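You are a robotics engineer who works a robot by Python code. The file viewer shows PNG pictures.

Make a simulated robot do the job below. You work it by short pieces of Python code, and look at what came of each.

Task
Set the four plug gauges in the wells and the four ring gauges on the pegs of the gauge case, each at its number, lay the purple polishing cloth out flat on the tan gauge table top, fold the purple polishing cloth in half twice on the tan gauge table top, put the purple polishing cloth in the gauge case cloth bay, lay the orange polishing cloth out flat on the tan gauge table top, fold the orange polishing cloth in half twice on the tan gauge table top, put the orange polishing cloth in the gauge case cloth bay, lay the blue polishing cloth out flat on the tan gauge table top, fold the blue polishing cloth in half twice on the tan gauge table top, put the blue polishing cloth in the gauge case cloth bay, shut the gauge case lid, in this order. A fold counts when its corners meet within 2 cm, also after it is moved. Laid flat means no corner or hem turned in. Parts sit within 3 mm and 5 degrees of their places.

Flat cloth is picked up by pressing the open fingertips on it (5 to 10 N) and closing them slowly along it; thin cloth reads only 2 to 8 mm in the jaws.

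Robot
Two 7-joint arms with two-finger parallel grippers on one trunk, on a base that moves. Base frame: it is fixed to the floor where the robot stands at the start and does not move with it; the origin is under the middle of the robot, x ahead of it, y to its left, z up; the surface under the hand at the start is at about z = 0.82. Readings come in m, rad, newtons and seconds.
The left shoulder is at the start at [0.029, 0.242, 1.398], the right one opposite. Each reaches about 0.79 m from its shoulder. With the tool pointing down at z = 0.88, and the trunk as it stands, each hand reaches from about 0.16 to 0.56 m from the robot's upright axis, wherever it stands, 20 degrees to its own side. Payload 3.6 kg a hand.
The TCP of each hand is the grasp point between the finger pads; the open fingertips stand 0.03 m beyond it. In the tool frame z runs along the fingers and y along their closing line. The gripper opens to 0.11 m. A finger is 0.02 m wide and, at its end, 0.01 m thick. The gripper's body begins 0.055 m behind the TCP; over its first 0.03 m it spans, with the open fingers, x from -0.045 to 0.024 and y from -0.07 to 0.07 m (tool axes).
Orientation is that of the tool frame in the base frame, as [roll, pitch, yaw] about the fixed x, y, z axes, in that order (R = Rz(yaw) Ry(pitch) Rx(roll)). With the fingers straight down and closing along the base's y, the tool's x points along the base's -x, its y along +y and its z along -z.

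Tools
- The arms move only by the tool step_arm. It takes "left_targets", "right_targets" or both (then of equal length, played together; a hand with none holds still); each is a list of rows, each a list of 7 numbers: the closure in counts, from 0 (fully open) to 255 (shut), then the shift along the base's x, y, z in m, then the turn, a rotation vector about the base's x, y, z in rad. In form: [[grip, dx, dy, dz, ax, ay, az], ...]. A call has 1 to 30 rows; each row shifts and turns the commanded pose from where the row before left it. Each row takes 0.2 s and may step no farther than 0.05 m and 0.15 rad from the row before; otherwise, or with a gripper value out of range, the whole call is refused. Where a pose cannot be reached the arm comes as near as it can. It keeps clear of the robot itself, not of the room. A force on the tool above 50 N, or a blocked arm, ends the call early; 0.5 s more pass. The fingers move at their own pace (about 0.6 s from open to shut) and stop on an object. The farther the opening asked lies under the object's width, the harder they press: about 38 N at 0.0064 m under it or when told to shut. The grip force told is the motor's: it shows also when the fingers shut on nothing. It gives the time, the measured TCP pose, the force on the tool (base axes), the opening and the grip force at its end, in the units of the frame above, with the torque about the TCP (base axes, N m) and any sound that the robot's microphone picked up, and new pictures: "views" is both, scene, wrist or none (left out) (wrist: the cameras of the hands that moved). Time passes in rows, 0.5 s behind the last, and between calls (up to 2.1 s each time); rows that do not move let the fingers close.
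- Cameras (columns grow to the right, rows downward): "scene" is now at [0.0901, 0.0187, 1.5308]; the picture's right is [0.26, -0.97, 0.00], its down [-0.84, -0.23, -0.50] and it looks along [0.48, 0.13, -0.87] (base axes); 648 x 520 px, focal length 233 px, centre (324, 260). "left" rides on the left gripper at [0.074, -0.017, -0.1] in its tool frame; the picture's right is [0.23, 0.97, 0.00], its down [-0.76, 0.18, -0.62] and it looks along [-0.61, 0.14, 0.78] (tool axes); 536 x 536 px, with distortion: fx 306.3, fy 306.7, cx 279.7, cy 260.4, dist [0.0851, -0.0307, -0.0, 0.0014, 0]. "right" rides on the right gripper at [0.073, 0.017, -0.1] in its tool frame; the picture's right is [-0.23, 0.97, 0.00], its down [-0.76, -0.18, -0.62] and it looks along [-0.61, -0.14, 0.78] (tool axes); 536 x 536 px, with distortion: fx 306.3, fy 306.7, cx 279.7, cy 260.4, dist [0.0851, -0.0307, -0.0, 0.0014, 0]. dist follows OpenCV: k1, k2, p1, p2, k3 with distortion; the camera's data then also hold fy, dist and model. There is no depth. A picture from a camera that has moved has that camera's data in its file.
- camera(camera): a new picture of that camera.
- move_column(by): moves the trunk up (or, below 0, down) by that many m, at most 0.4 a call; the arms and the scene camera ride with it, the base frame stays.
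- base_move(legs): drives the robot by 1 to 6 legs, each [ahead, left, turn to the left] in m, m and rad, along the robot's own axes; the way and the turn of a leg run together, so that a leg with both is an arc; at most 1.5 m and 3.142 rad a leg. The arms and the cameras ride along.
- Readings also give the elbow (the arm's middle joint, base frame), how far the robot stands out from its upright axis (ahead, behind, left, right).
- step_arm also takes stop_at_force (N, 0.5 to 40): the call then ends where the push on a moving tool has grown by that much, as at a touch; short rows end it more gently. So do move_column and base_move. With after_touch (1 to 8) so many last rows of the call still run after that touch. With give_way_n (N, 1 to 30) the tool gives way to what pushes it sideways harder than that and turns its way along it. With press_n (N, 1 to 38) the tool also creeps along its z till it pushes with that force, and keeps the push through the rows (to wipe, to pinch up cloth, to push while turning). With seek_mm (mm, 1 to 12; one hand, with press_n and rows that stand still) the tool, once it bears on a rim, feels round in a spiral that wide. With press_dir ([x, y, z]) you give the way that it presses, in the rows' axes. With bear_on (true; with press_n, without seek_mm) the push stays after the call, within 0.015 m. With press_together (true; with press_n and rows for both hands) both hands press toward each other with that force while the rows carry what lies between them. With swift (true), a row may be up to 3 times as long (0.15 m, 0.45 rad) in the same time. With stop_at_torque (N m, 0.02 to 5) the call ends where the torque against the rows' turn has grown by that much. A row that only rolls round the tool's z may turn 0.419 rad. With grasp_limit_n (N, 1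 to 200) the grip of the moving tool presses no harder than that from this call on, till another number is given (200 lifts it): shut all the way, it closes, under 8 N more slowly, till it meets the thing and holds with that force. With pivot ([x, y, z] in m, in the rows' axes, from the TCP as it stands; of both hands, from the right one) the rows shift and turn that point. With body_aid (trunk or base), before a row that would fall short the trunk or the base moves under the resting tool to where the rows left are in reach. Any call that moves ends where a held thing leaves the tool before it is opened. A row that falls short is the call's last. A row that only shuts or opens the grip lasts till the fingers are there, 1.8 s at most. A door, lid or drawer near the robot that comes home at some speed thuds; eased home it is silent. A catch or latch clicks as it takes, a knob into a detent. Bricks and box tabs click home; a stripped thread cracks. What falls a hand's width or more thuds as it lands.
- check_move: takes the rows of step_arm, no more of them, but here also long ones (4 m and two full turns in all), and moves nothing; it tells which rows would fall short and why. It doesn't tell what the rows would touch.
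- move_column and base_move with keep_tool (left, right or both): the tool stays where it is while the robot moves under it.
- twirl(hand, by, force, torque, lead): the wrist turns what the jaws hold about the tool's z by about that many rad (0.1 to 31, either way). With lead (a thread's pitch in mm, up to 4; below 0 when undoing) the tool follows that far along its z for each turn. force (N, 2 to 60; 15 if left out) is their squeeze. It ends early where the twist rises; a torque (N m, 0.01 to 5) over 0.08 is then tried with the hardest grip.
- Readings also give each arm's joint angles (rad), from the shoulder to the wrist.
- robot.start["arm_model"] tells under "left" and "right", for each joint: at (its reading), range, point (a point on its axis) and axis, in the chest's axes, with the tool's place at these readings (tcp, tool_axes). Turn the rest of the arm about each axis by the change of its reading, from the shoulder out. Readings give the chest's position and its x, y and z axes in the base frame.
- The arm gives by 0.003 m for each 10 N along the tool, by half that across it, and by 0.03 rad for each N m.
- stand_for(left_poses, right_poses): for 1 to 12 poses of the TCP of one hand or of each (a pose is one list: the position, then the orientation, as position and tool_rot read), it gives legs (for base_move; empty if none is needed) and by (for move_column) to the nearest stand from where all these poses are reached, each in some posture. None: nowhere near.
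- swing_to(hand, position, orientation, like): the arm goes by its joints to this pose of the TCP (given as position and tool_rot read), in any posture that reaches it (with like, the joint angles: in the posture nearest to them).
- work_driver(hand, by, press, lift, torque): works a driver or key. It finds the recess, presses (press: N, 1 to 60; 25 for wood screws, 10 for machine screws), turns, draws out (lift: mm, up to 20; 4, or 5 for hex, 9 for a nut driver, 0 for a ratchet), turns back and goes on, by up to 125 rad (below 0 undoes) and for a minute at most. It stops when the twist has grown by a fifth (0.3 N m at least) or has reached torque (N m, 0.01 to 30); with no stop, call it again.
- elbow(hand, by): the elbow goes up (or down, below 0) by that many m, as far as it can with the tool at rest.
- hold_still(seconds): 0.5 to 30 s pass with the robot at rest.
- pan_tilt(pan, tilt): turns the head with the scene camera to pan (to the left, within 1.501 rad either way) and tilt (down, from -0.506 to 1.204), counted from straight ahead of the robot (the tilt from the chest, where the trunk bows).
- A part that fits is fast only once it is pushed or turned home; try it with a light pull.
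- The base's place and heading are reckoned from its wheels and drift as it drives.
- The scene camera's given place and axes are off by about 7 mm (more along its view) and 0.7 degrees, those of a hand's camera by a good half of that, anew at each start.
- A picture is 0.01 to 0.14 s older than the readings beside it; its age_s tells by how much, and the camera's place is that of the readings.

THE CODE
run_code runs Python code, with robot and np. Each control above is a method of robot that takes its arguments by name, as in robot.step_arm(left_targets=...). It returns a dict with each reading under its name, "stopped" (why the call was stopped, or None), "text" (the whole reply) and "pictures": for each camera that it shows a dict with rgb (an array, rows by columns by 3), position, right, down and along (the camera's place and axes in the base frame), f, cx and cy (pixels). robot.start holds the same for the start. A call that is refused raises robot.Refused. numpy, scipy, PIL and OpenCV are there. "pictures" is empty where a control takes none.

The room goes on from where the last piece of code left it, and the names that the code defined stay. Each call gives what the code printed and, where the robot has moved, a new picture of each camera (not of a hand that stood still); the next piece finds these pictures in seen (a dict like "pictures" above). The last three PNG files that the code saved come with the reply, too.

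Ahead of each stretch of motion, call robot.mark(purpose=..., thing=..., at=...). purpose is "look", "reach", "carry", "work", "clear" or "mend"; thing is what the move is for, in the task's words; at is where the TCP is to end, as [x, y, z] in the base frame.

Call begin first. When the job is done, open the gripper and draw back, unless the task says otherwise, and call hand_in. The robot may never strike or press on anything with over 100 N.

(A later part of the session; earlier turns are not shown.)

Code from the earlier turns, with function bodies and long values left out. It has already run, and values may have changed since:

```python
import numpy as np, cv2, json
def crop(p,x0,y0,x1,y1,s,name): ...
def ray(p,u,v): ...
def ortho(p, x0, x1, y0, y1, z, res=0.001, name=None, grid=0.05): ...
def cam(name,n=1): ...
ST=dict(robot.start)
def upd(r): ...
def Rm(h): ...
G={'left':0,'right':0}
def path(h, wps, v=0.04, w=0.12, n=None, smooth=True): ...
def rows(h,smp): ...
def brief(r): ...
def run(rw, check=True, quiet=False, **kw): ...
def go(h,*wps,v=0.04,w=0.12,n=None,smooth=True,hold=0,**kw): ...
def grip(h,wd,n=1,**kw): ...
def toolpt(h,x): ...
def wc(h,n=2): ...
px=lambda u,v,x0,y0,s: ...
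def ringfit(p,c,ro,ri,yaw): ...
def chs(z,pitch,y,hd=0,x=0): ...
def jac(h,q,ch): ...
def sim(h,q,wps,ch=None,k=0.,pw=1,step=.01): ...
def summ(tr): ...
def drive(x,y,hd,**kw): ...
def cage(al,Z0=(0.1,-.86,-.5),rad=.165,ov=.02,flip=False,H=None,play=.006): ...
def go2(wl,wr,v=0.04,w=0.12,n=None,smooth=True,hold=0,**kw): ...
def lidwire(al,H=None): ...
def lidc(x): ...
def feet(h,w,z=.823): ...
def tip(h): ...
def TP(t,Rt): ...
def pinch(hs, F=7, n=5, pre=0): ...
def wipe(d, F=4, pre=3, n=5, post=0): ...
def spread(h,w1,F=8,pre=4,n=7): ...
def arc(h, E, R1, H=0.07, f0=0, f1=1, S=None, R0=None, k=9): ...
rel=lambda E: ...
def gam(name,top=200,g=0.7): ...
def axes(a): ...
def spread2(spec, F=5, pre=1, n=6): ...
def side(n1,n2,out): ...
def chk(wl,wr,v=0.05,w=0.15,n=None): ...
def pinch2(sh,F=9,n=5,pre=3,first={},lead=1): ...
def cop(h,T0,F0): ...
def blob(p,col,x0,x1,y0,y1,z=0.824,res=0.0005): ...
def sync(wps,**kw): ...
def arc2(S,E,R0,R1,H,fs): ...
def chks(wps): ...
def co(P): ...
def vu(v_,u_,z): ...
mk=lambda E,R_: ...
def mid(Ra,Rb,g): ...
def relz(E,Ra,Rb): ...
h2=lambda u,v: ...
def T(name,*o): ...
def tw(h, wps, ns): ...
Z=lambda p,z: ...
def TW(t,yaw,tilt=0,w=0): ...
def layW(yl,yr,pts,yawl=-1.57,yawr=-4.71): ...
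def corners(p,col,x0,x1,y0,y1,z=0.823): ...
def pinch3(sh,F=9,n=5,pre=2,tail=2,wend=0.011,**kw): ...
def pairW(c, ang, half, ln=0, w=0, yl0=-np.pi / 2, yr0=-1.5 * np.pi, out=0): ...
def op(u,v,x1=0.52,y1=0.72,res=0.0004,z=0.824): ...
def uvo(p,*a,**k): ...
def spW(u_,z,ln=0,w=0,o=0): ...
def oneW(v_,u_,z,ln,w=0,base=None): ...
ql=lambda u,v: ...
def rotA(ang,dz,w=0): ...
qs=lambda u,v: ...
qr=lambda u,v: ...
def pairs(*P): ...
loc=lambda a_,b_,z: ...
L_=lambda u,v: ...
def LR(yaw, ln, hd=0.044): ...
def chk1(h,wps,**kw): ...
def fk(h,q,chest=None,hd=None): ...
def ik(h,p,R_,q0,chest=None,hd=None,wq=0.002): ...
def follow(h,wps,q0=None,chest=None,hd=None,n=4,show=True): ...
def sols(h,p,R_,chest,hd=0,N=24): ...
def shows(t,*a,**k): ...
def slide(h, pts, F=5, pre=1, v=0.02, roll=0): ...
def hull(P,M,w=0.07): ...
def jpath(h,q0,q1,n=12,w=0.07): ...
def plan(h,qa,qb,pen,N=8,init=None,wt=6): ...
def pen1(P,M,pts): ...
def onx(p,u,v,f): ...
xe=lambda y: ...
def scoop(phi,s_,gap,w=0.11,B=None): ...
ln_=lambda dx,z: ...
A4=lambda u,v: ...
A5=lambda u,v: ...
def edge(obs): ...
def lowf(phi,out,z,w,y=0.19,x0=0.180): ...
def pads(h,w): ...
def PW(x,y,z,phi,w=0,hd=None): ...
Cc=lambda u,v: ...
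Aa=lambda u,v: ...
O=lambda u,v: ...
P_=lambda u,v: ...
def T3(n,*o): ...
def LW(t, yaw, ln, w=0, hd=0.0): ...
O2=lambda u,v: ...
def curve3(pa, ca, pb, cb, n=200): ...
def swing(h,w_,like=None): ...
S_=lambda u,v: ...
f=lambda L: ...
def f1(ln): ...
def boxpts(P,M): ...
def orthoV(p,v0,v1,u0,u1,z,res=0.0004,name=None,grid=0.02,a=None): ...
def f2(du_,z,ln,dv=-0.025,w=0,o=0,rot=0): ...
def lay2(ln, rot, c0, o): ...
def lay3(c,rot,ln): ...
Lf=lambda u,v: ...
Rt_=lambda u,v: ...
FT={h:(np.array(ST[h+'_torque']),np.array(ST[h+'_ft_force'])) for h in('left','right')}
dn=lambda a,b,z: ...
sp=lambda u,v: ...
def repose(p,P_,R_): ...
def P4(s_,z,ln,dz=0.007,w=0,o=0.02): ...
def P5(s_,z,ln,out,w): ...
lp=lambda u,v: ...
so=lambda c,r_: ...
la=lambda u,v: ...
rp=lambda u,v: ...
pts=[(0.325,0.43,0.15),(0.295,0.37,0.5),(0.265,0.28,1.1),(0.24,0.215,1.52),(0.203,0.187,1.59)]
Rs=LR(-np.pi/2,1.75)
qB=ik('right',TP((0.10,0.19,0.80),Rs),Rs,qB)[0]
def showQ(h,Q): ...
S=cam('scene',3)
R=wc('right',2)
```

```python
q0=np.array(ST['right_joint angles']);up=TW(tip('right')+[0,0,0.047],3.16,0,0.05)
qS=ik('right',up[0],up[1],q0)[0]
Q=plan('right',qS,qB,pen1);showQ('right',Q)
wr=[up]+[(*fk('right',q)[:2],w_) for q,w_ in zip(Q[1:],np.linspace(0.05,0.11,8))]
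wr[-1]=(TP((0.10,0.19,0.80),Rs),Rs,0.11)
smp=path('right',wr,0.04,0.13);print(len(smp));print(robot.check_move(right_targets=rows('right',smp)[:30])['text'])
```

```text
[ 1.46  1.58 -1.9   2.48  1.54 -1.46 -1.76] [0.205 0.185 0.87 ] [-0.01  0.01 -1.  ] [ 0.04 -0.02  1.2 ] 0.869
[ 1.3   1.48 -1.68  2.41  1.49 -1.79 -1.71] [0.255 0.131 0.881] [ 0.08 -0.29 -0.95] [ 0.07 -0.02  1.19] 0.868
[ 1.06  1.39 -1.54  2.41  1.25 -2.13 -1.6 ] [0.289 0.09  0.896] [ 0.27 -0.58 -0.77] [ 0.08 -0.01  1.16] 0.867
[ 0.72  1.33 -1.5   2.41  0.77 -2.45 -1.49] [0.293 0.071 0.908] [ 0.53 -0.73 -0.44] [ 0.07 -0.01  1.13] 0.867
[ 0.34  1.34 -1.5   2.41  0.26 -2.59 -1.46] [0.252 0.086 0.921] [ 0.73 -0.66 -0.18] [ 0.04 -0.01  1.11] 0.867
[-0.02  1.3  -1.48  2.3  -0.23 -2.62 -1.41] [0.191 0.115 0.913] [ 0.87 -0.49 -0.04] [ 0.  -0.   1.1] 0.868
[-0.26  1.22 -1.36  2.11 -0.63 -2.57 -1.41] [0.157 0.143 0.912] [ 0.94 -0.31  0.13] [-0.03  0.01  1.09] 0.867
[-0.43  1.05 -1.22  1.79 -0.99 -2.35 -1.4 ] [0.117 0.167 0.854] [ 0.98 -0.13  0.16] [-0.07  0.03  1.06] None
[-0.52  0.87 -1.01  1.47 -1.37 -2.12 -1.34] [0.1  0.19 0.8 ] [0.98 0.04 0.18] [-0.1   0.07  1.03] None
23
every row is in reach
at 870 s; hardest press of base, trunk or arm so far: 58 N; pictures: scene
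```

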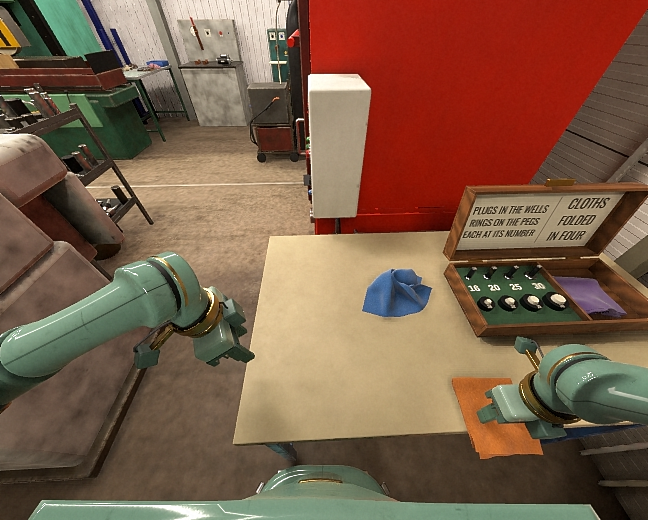

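```python
mz=[]
for p,R_,g in smp:
    H=hull(p,R_,0.11*(1-g/255));ov=H[H[:,0]>0.13];mz.append(round(ov[:,2].min(),3) if len(ov) else 1)
print(mz)
if min(mz[1:])>0.845:
    robot.mark(purpose='reach',thing='orange polishing cloth',at=wr[-1][0].round(3).tolist())
    r=run({'right':rows('right',smp)})
    R=wc('right',2);crop(R,0,0,536,536,1.8,'r.png')
```

```text
[np.float64(0.847), np.float64(0.871), np.float64(0.87), np.float64(0.87), np.float64(0.87), np.float64(0.87), np.float64(0.87), np.float64(0.87), np.float64(0.869), np.float64(0.868), np.float64(0.868), np.float64(0.869), np.float64(0.87), np.float64(0.868), np.float64(0.86), np.float64(0.852), np.float64(0.859), np.float64(0.857), np.float64(0.843), np.float64(0.811), 1, 1, 1]
at 870 s; hardest press of base, trunk or arm so far: 58 N; pictures: none, as the robot has not moved
```

```python
def sh(wp,d,w_=None): return (wp[0]+np.array(d),wp[1],wp[2] if w_ is None else w_)
wr2=list(wr);wr2[5]=sh(wr[5],(0,0,0.005),0.07);wr2[6]=sh(wr[6],(-0.012,0,0.003),0.075);wr2[7]=sh(wr[7],(-0.012,0,0.018),0.09)
smp=path('right',wr2,0.04,0.13);t_=robot.check_move(right_targets=rows('right',smp)[:30])['text'];print(len(smp),t_)
mz=[]
for p,R_,g in smp:
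    H=hull(p,R_,0.11*(1-g/255));ov=H[H[:,0]>0.128];mz.append(float(round(ov[:,2].min(),3)) if len(ov) else 1)
print(mz)
if min(mz)>0.845 and 'short' not in t_:
    robot.mark(purpose='reach',thing='orange polishing cloth',at=wr[-1][0].round(3).tolist())
    r=run({'right':rows('right',smp)})
    R=wc('right',2);crop(R,0,0,536,536,1.8,'r.png')
```

```text
23 every row is in reach
[0.847, 0.871, 0.87, 0.87, 0.87, 0.87, 0.87, 0.87, 0.869, 0.868, 0.868, 0.869, 0.87, 0.868, 0.861, 0.855, 0.871, 0.869, 0.853, 1, 1, 1, 1]
t 875.3
 left p [0.2962, 0.6863, 0.959] rot [-3.136, 0.248, 2.046] F [-0.2, -0.2, 0.0] w 0.0460 gf 0.0 elbow [0.18 0.98 1.05] q [ 0.8  0.8 -0.9  2.4  1.8 -2.1  0.9]
 right p [0.0696, 0.1888, 0.7922] rot [1.384, -0.002, 1.609] F [-0.1, -0.1, 0.0] w 0.1097 gf 0.1 elbow [-0.04  0.06  1.01] q [-0.2  0.9 -1.6  1.5 -0.9 -2.5 -1.2]
 >> right joints allow a turn about the tool's z of: [4.363, -2.094]
at 875 s; hardest press of base, trunk or arm so far: 58 N; pictures: scene, right, r.png
```

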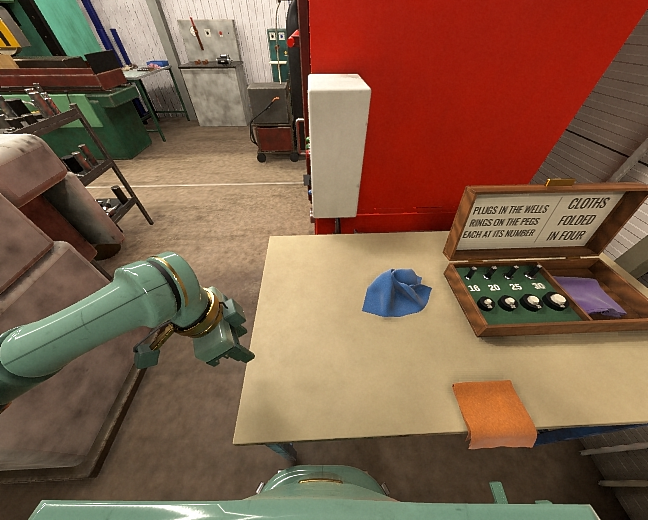

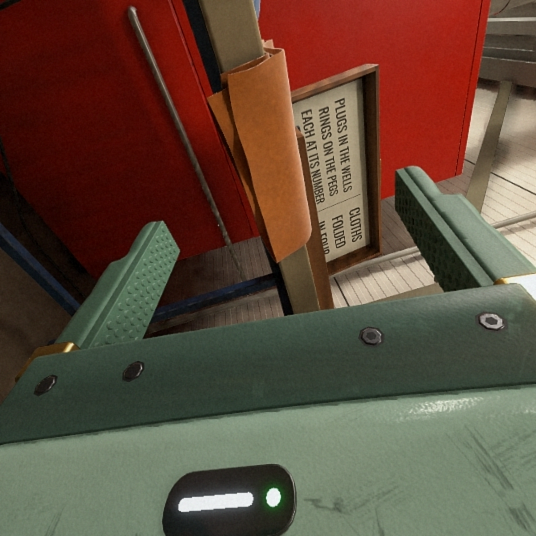

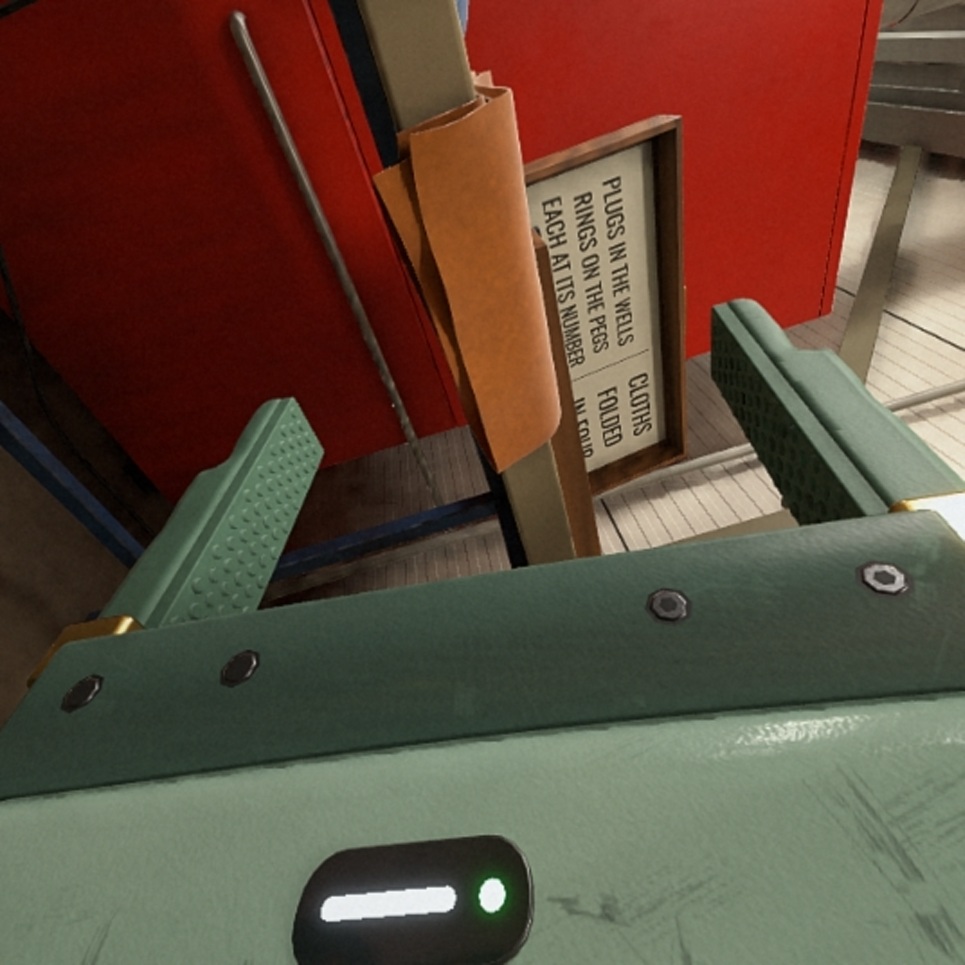

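```python
S=cam('scene',4);crop(S,440,370,550,460,9,'s.png');gam('s.png',220,0.7)
crop(R,190,30,330,280,4,'r.png');gam('r.png',200,0.7)
for nm,(u,v),y in(('U1',(375,178),0.245),('U2',(412,135),0.252),('L',(398,135),0.255),('fold end',(501,472),0.128),('mid',(447,330),0.185)):
    o,d_=ray(R,*px(u,v,0,0,1.8));print(nm,(o+d_*(y-o[1])/d_[1]).round(4),(o+d_*(0.17-o[0])/d_[0]).round(4))
```

```text
U1 [0.0982 0.245  0.7844] [0.17   0.2376 0.7805]
U2 [0.0695 0.252  0.7936] [0.17   0.2455 0.7956]
L [0.0278 0.255  0.7915] [0.17   0.2465 0.7915]
fold end [0.1497 0.128  0.7915] [0.17   0.1136 0.7915]
mid [0.1674 0.185  0.7877] [0.17   0.1841 0.7877]
at 875 s; hardest press of base, trunk or arm so far: 58 N; pictures: s.png, r.png
```

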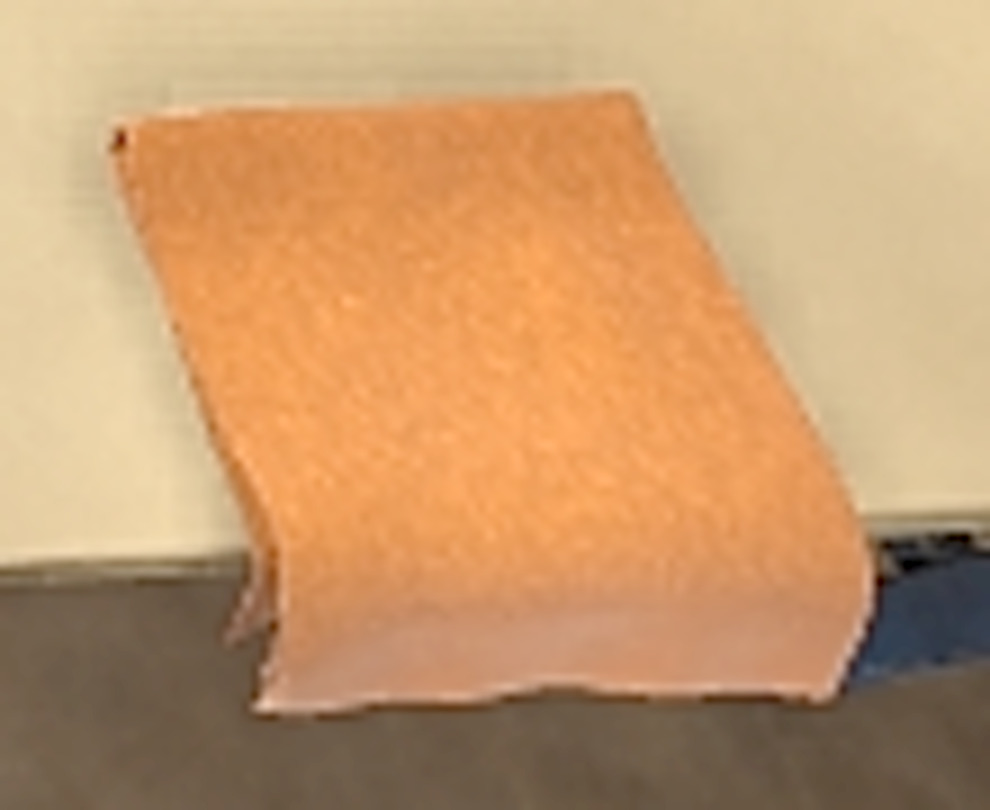

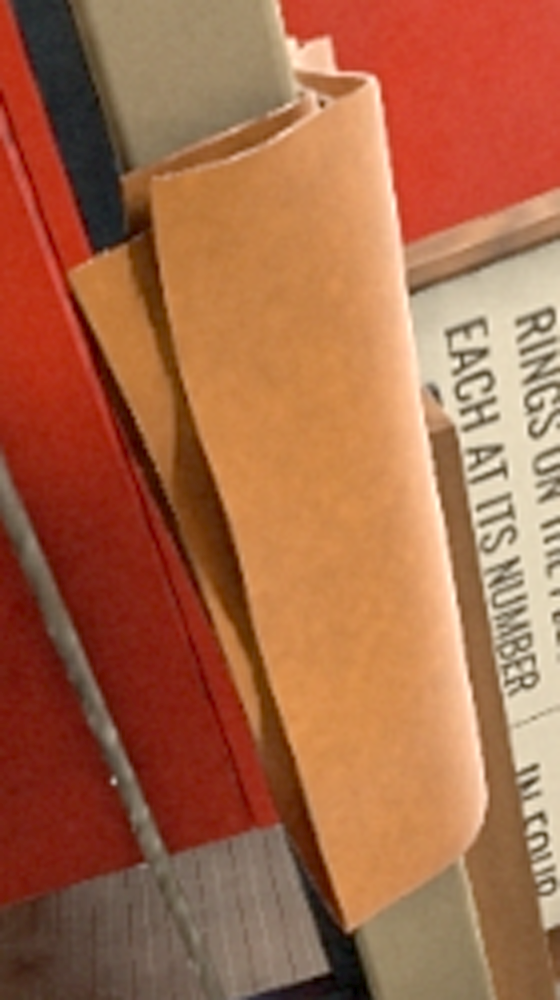

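```python
robot.mark(purpose='reach',thing='orange polishing cloth',at=lowf(0.1,.004,.82,0.004)[0].round(3).tolist())
r=go('right',scoop(0,-0.04,.018),scoop(0,0.032,.014),v=0.025,quiet=True)
r=go('right',scoop(0.15,.034,.003),scoop(0.55,.022,.002),scoop(0.66,.003,.002),v=0.02,w=0.1,stop_at_force=8)
R=wc('right',2);crop(R,100,20,450,370,2.6,'r.png');gam('r.png',200,0.7)
S=cam('scene',2);crop(S,440,370,570,480,8,'s.png');gam('s.png',220,0.7)
```

```text
t 879.6
 left p [0.2963, 0.6863, 0.959] rot [-3.136, 0.248, 2.046] F [-0.4, 0.1, 0.2] w 0.0460 gf 0.1 elbow [0.18 0.98 1.05] q [ 0.8  0.8 -0.9  2.4  1.8 -2.1  0.9]
 right p [0.1911, 0.1906, 0.8494] rot [2.229, 0.0, 1.614] F [0.3, -0.2, -0.1] w 0.1097 gf 0.2 elbow [ 0.02 -0.02  1.17] q [ 0.5  1.5 -1.8  2.4 -0.6 -1.3 -2.3]
 >> right joints allow a turn about the tool's z of: [5.236, -0.698]
at 880 s; hardest press of base, trunk or arm so far: 58 N; pictures: scene, right, r.png, s.png
```

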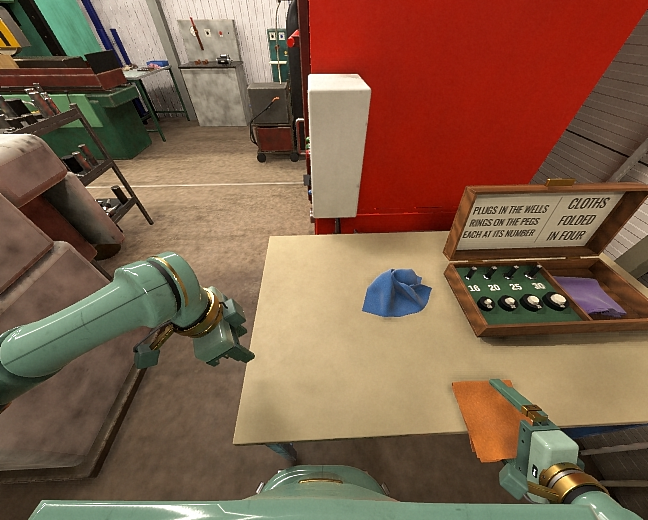

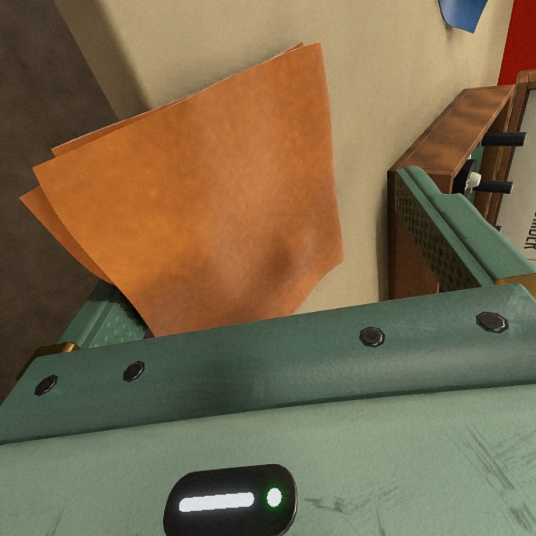

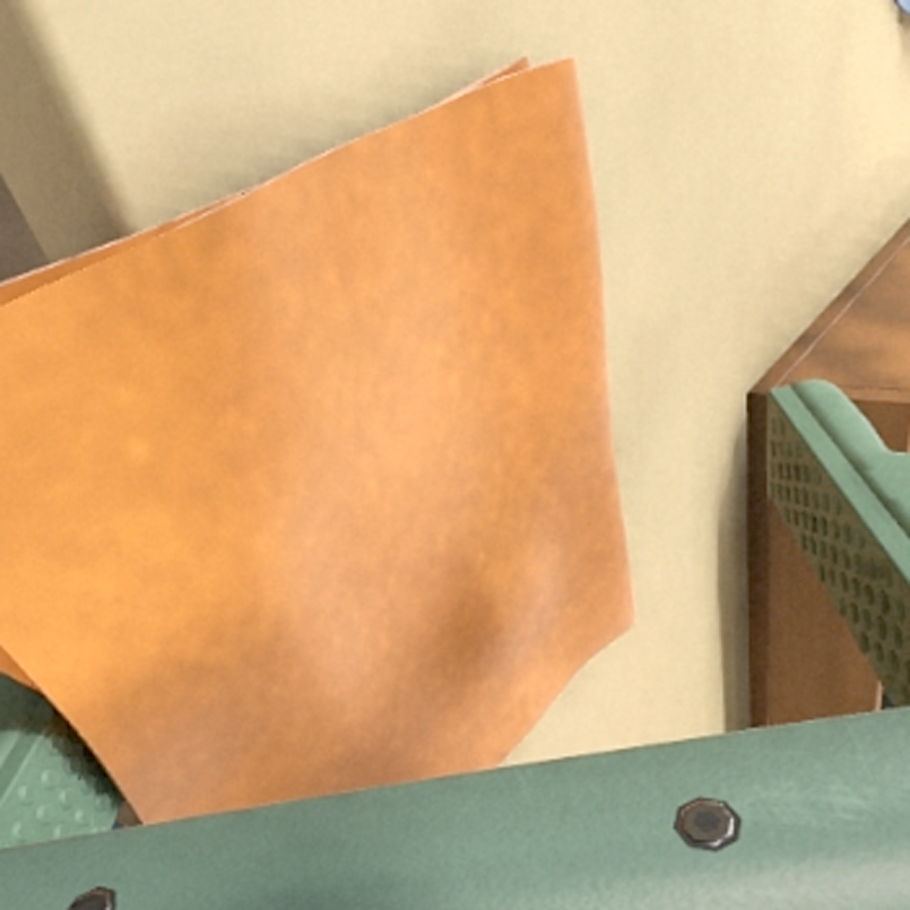

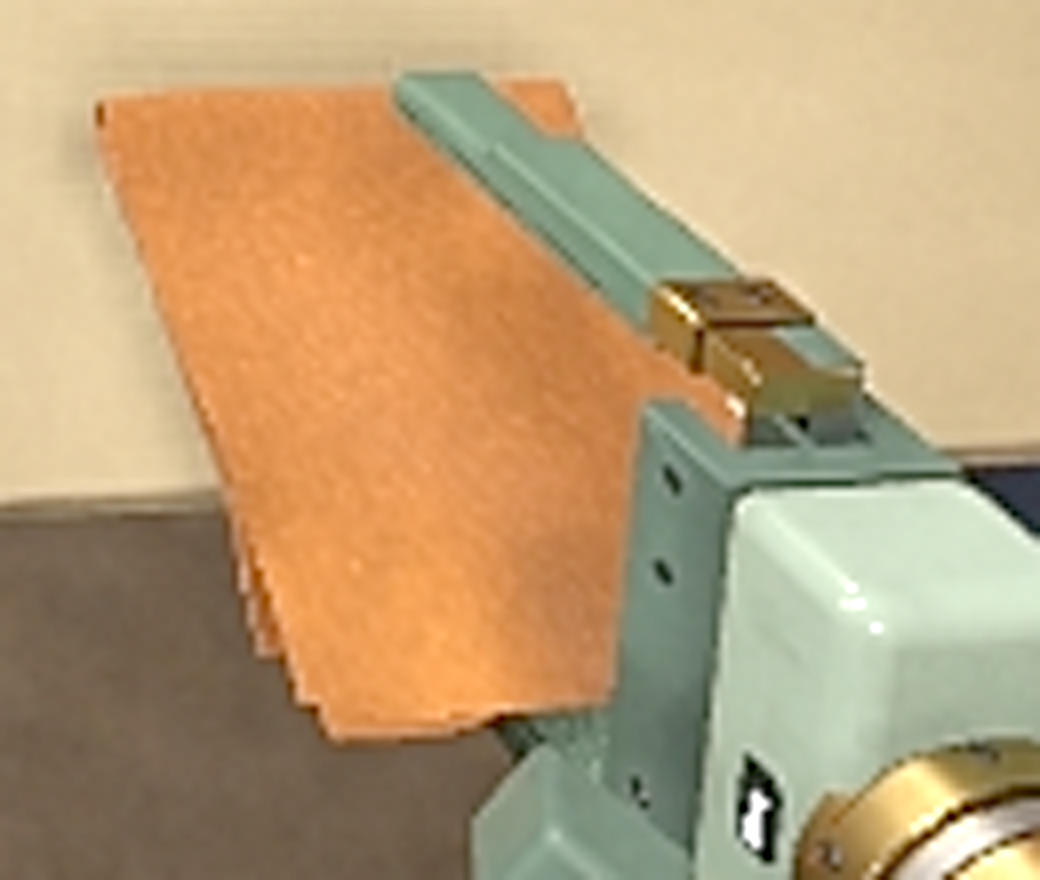

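```python
r=go('right',lowf(0.6,.004,.793,.105),lowf(0.1,.004,.817,.06),v=0.02,w=0.1,stop_at_force=8)
R=wc('right',2);crop(R,100,0,450,350,2.6,'r.png');gam('r.png',200,0.7)
S=cam('scene',2);crop(S,440,370,570,480,8,'s.png');gam('s.png',220,0.7)
```

```text
t 882.0
 left p [0.2963, 0.6864, 0.959] rot [-3.136, 0.248, 2.046] F [-0.4, 0.0, 0.1] w 0.0460 gf 0.0 elbow [0.18 0.98 1.05] q [ 0.8  0.8 -0.9  2.4  1.8 -2.1  0.9]
 right p [0.1491, 0.1885, 0.8497] rot [1.67, 0.005, 1.607] F [-0.1, -0.1, 0.2] w 0.0775 gf 0.2 elbow [0.02 0.   1.09] q [ 0.2  1.2 -1.9  2.  -0.9 -2.1 -1.7]
 >> right joints allow a turn about the tool's z of: [4.712, -1.571]
at 883 s; hardest press of base, trunk or arm so far: 58 N; pictures: scene, right, r.png, s.png
```

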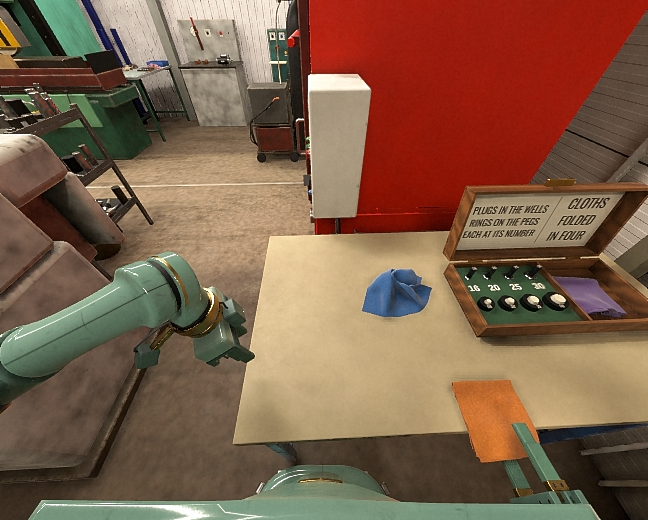

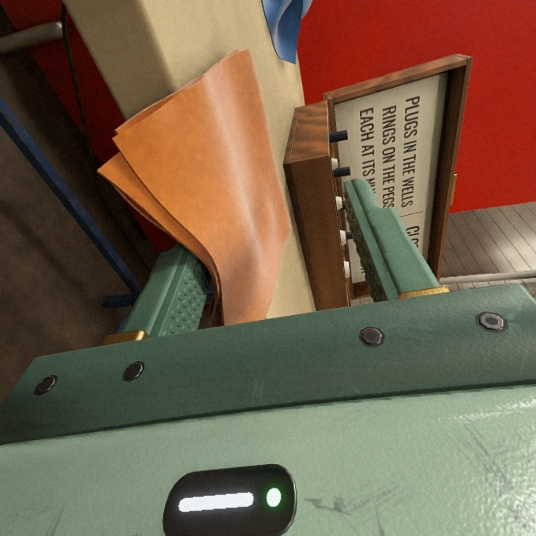

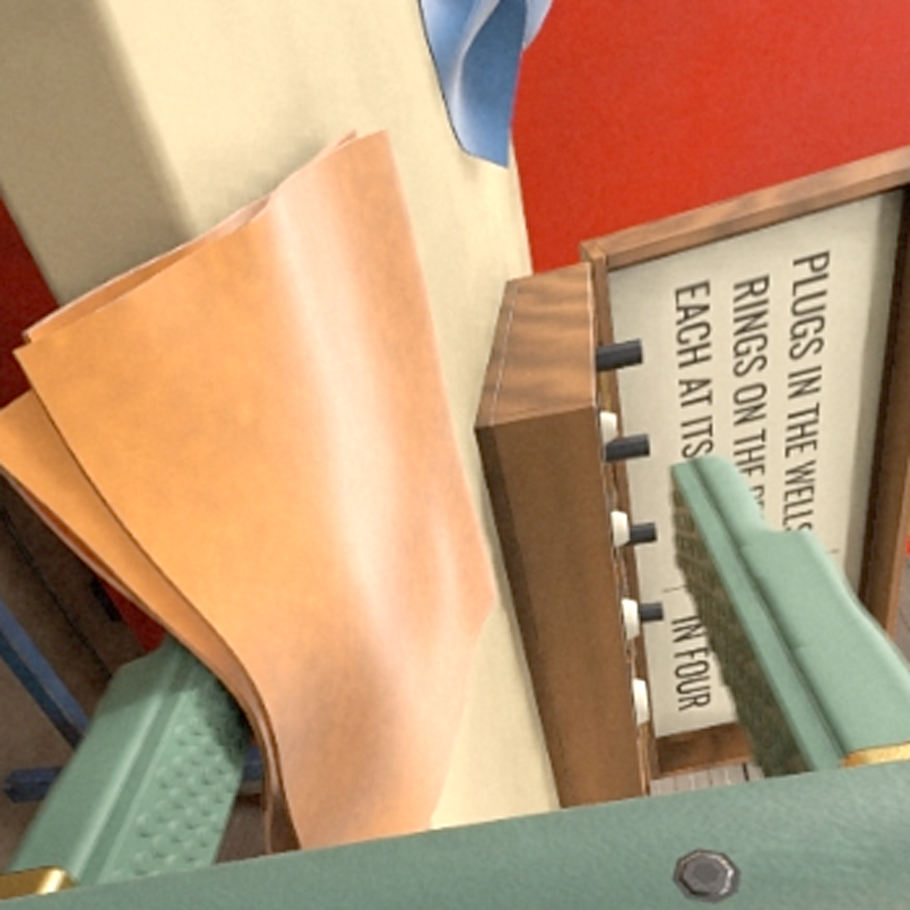

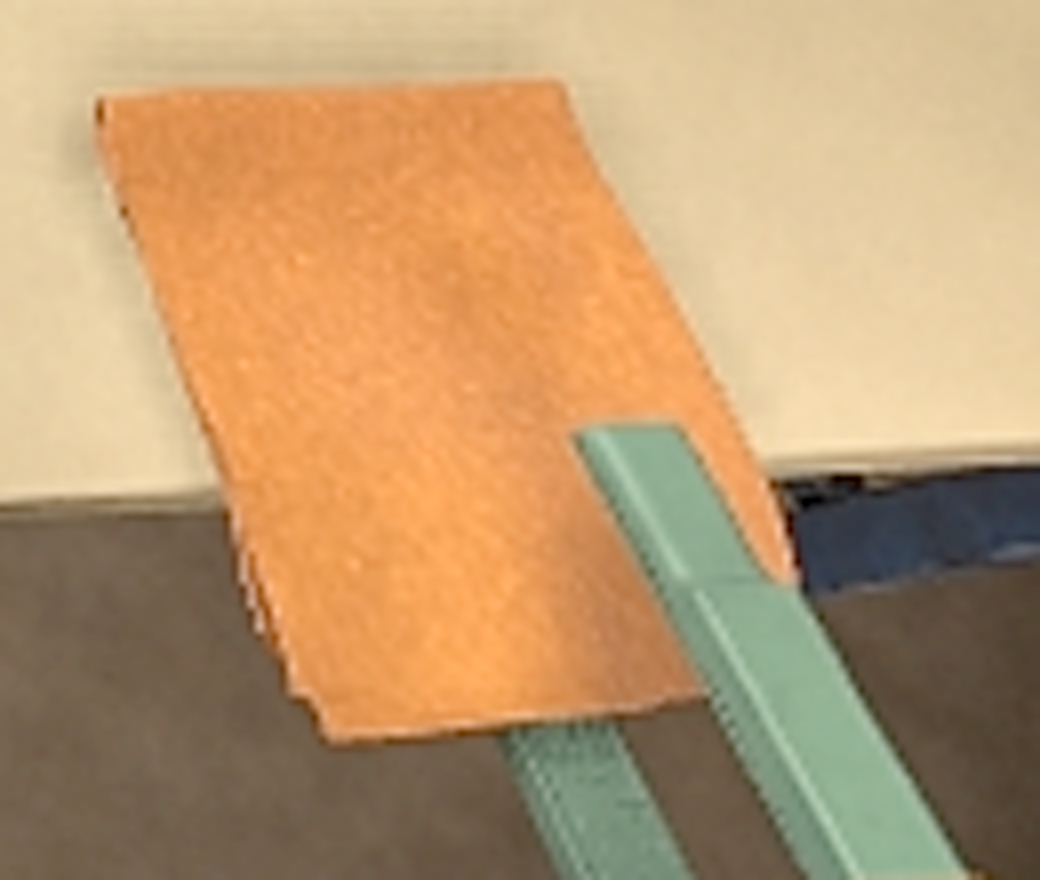

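```python
print(G['right'],ST['right_width'])
robot.mark(purpose='carry',thing='orange polishing cloth',at=[0.45,-0.19,0.89])
r=sync({'right':[lowf(0.1,.004,z,w_) for z,w_ in((0.817,0.056),(0.817,0.046),(0.818,0.036),(0.8185,0.026),(0.819,0.018),(0.82,0.011))]+[(*lowf(0.1,.004,0.82,0.005)[:2],0)]*3},grasp_limit_n=12)
R=wc('right',2);crop(R,100,0,450,350,2.6,'r.png');gam('r.png',200,0.7)
S=cam('scene',3);crop(S,440,370,570,480,8,'s.png');gam('s.png',220,0.7)
```

```text
115.9090909090909 0.0775
t 885.3
 left p [0.2963, 0.6863, 0.959] rot [-3.136, 0.248, 2.046] F [-0.6, -0.1, 0.0] w 0.0460 gf 0.0 elbow [0.18 0.98 1.05] q [ 0.8  0.8 -0.9  2.4  1.8 -2.1  0.9]
 right p [0.1469, 0.1884, 0.8247] rot [1.674, -0.003, 1.609] F [0.3, -0.1, -0.2] w 0.0289 gf 0.0 elbow [0.02 0.01 1.07] q [ 0.2  1.2 -1.9  1.9 -0.9 -2.1 -1.6]
 >> right joints allow a turn about the tool's z of: [4.712, -1.745]
at 887 s; hardest press of base, trunk or arm so far: 58 N; pictures: scene, right, r.png, s.png
```

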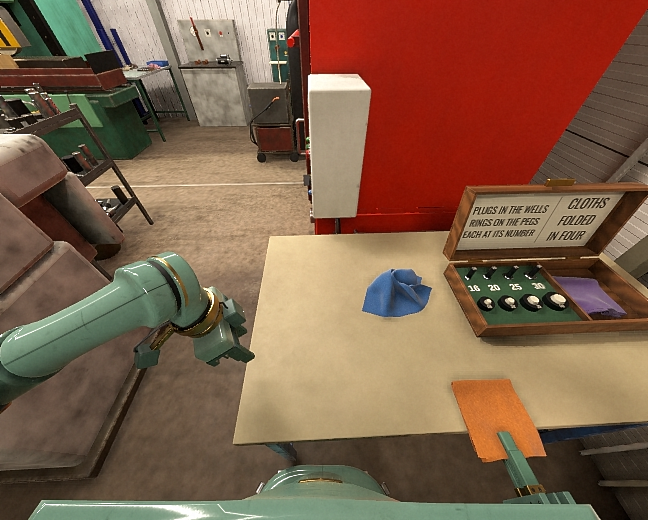

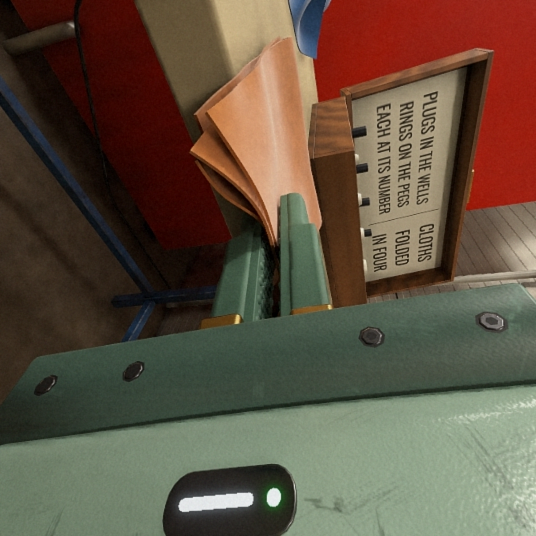

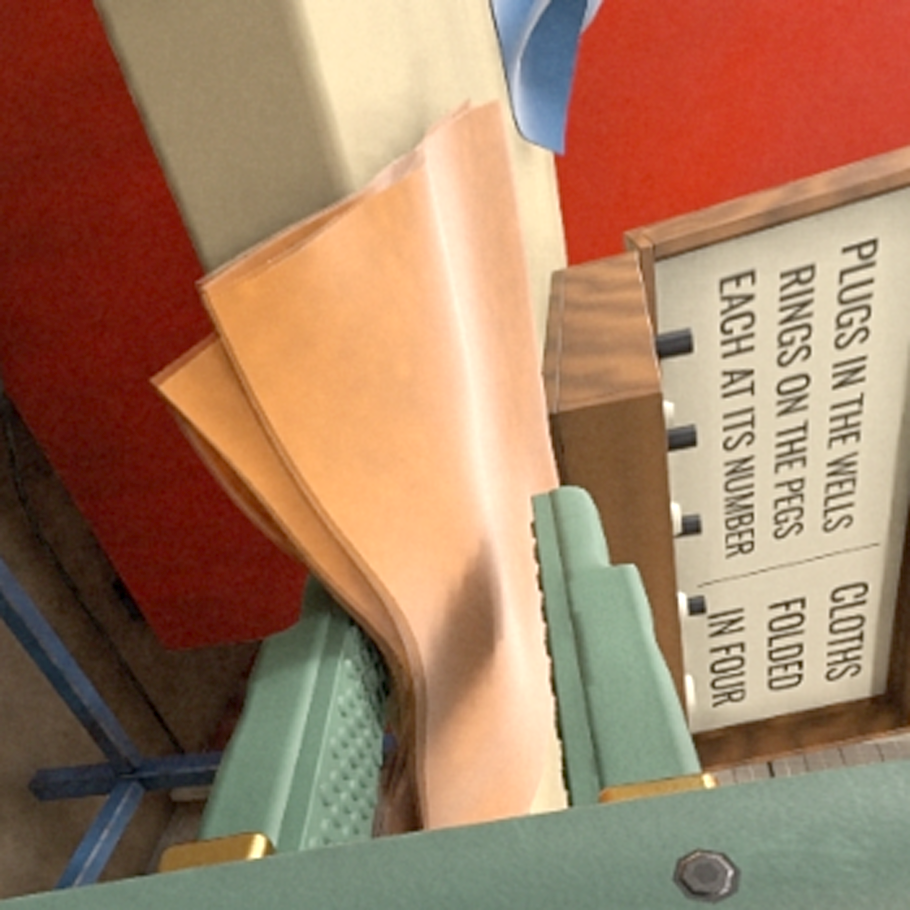

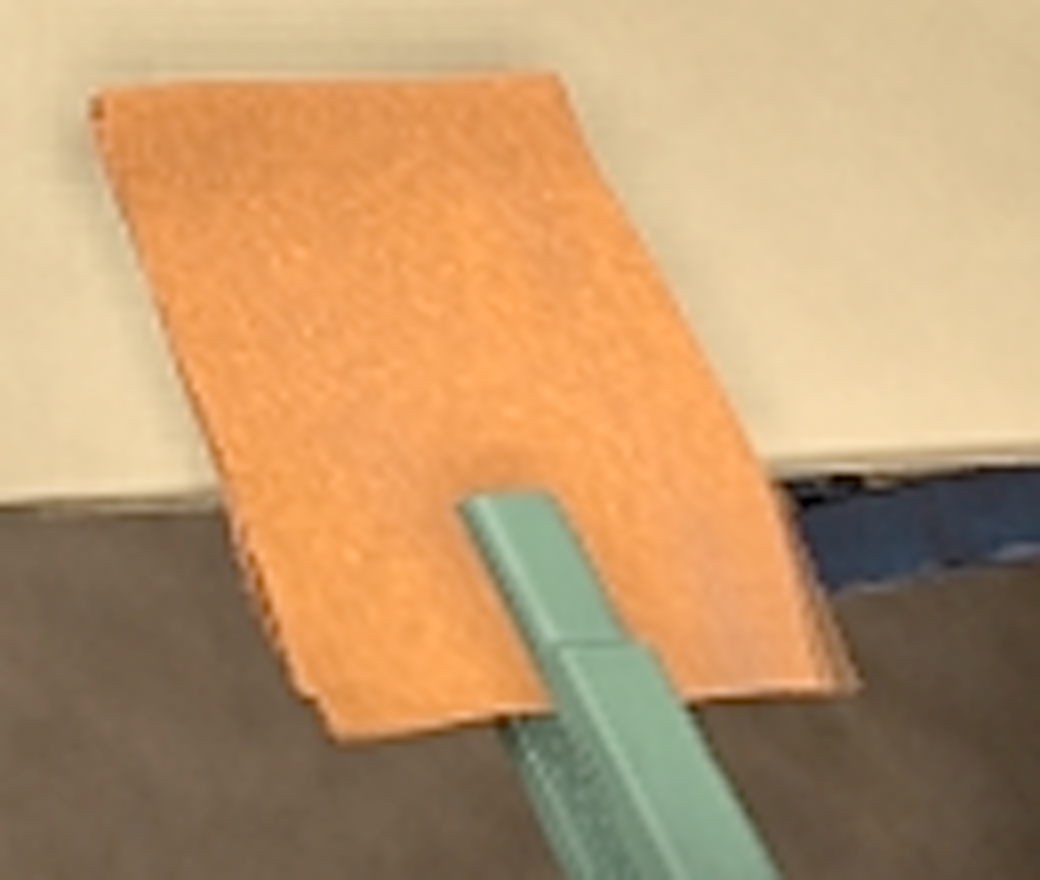

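```python
r=grip('right',0,2)
R=wc('right',2);crop(R,170,20,350,260,4,'r.png');gam('r.png',200,0.7)
S=cam('scene',4);crop(S,460,420,560,475,10,'s.png');gam('s.png',220,0.7)
```

```text
t 887.8
 left p [0.2963, 0.6864, 0.9589] rot [-3.136, 0.248, 2.046] F [-0.4, -0.1, -0.2] w 0.0460 gf 0.1 elbow [0.18 0.98 1.05] q [ 0.8  0.8 -0.9  2.4  1.8 -2.1  0.9]
 right p [0.1468, 0.1883, 0.8254] rot [1.675, -0.003, 1.609] F [0.0, -0.2, -0.1] w 0.0047 gf 12.6 elbow [0.02 0.01 1.07] q [ 0.2  1.2 -1.9  1.9 -0.9 -2.1 -1.6]
 >> right joints allow a turn about the tool's z of: [4.712, -1.745]
at 888 s; hardest press of base, trunk or arm so far: 58 N; pictures: scene, r.png, s.png
```

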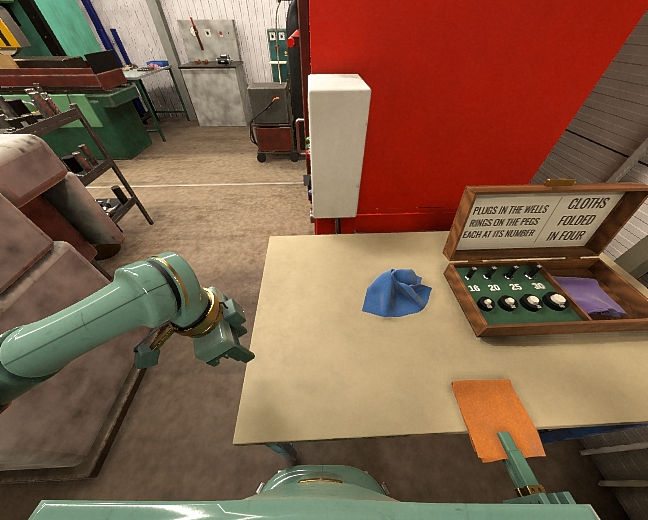

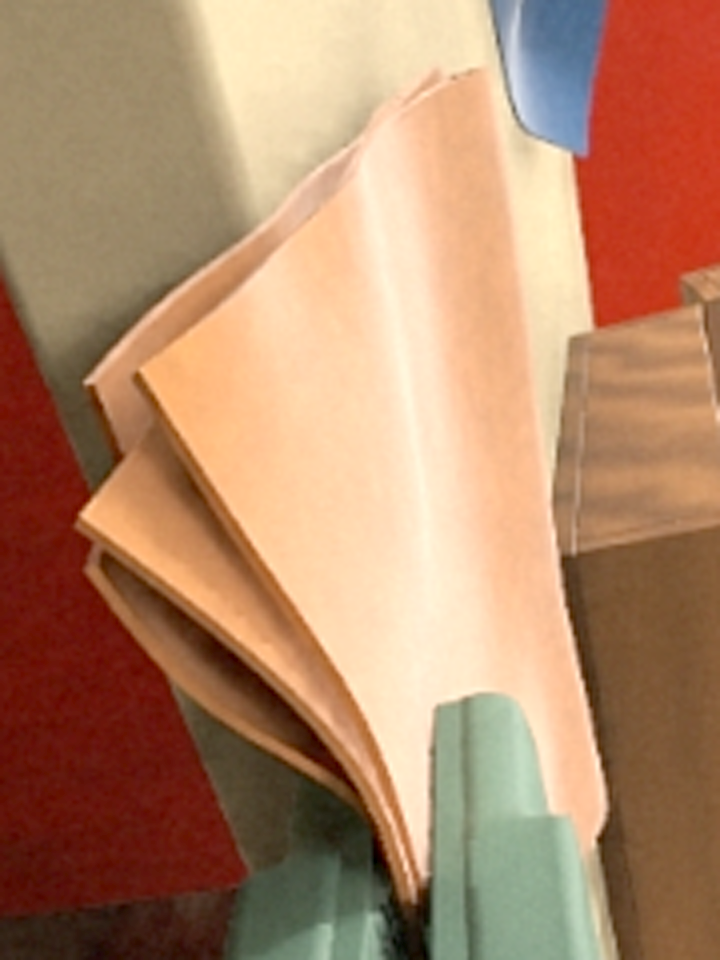

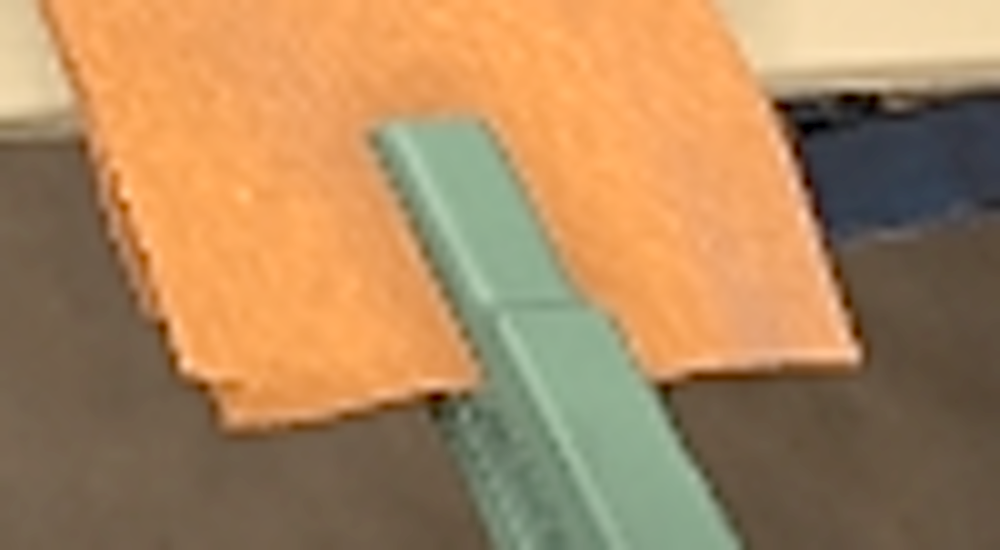

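```python
wr=[PW(0.187,0.19,0.86,.22),PW(0.225,0.187,0.91,.25),PW(0.28,0.14,0.965,.3),PW(0.35,0.03,1.02,.45)]
print(chk1('right',wr))
r=go('right',*wr,v=0.025,w=0.1)
R=wc('right',1);crop(R,0,0,400,400,2.2,'r.png');gam('r.png',200,0.7)
```

```text
every row is in reach
t 891.4
 left p [0.2963, 0.6862, 0.959] rot [-3.136, 0.248, 2.046] F [-0.3, -0.3, -0.1] w 0.0460 gf 0.0 elbow [0.18 0.98 1.05] q [ 0.8  0.8 -0.9  2.4  1.8 -2.1  0.9]
 right p [0.3227, 0.0285, 1.0336] rot [2.018, 0.002, 1.609] F [-0.1, -0.2, -0.4] w 0.0047 gf 12.8 elbow [-0.04  0.01  1.33] q [ 0.6  2.1 -1.3  2.2 -1.  -0.5 -1.8]
 >> right joints allow a turn about the tool's z of: [6.283, -2.094]
at 892 s; hardest press of base, trunk or arm so far: 58 N; pictures: scene, right, r.png
```

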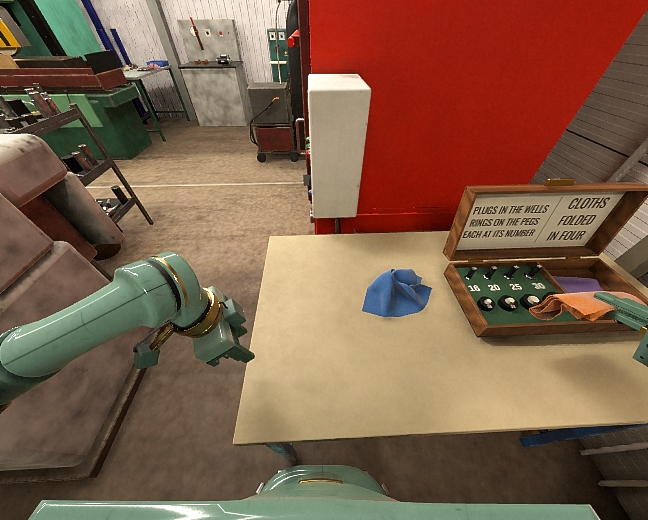

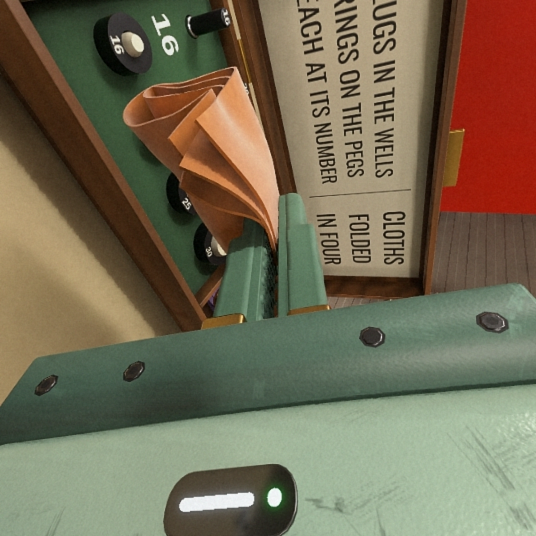

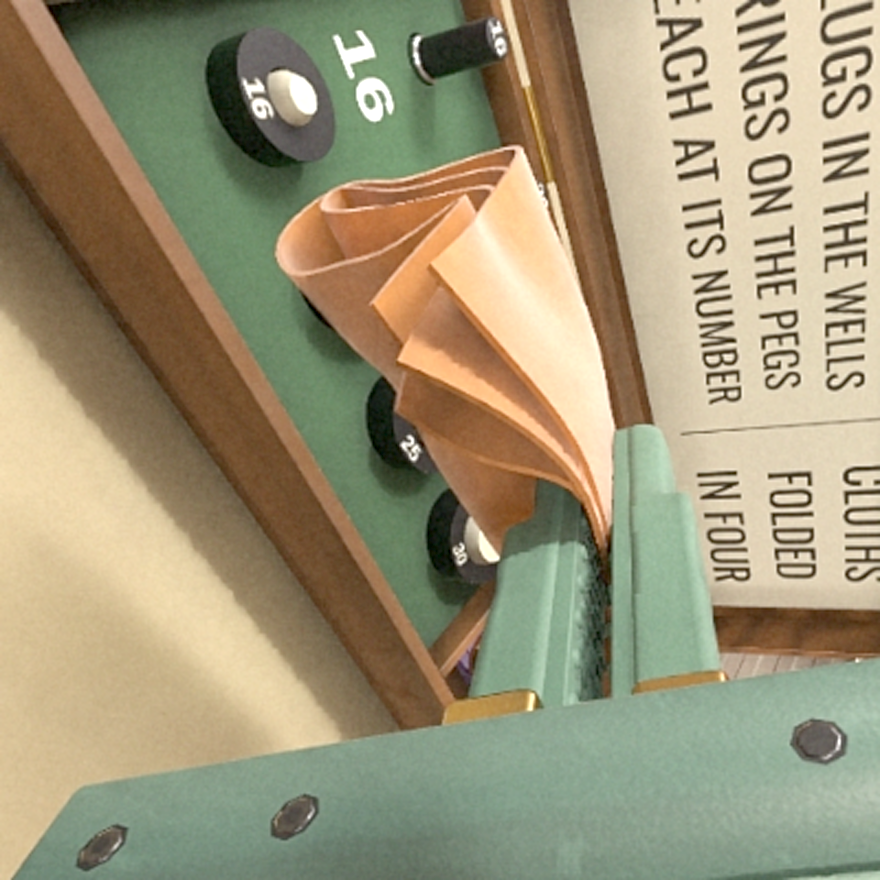

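```python
r=upd(robot.base_move(legs=[[0,-0.17,0],[0.045,-0.01,0]]));brief(r);print(ST['robot x, y, heading'],ST['chest position'],tip('right'))
S=cam('scene',3);R=wc('right',2)
ortho(S,0.34,0.64,-0.34,0.0,0.838,0.0004,'s.png',0.02)
crop(R,0,0,400,400,2.2,'r.png');gam('r.png',200,0.7)
```

```text
t 894.5
 left p [0.3424, 0.5067, 0.9589] rot [-3.136, 0.248, 2.047] F [0.0, 0.1, 0.2] w 0.0460 gf 0.0 elbow [0.22 0.8  1.05] q [ 0.8  0.8 -0.9  2.4  1.8 -2.1  0.9]
 right p [0.3711, -0.1513, 1.0327] rot [2.016, 0.002, 1.613] F [-0.1, -0.4, -0.4] w 0.0047 gf 12.8 elbow [ 0.01 -0.18  1.33] q [ 0.6  2.1 -1.3  2.2 -1.  -0.5 -1.8]
[-0.0017, 0.3502, -0.004] [0.045, 0.3499, 1.2148] [ 0.3982 -0.1502  1.0198]
at 895 s; hardest press of base, trunk or arm so far: 58 N; pictures: scene, right, left, s.png, r.png
```

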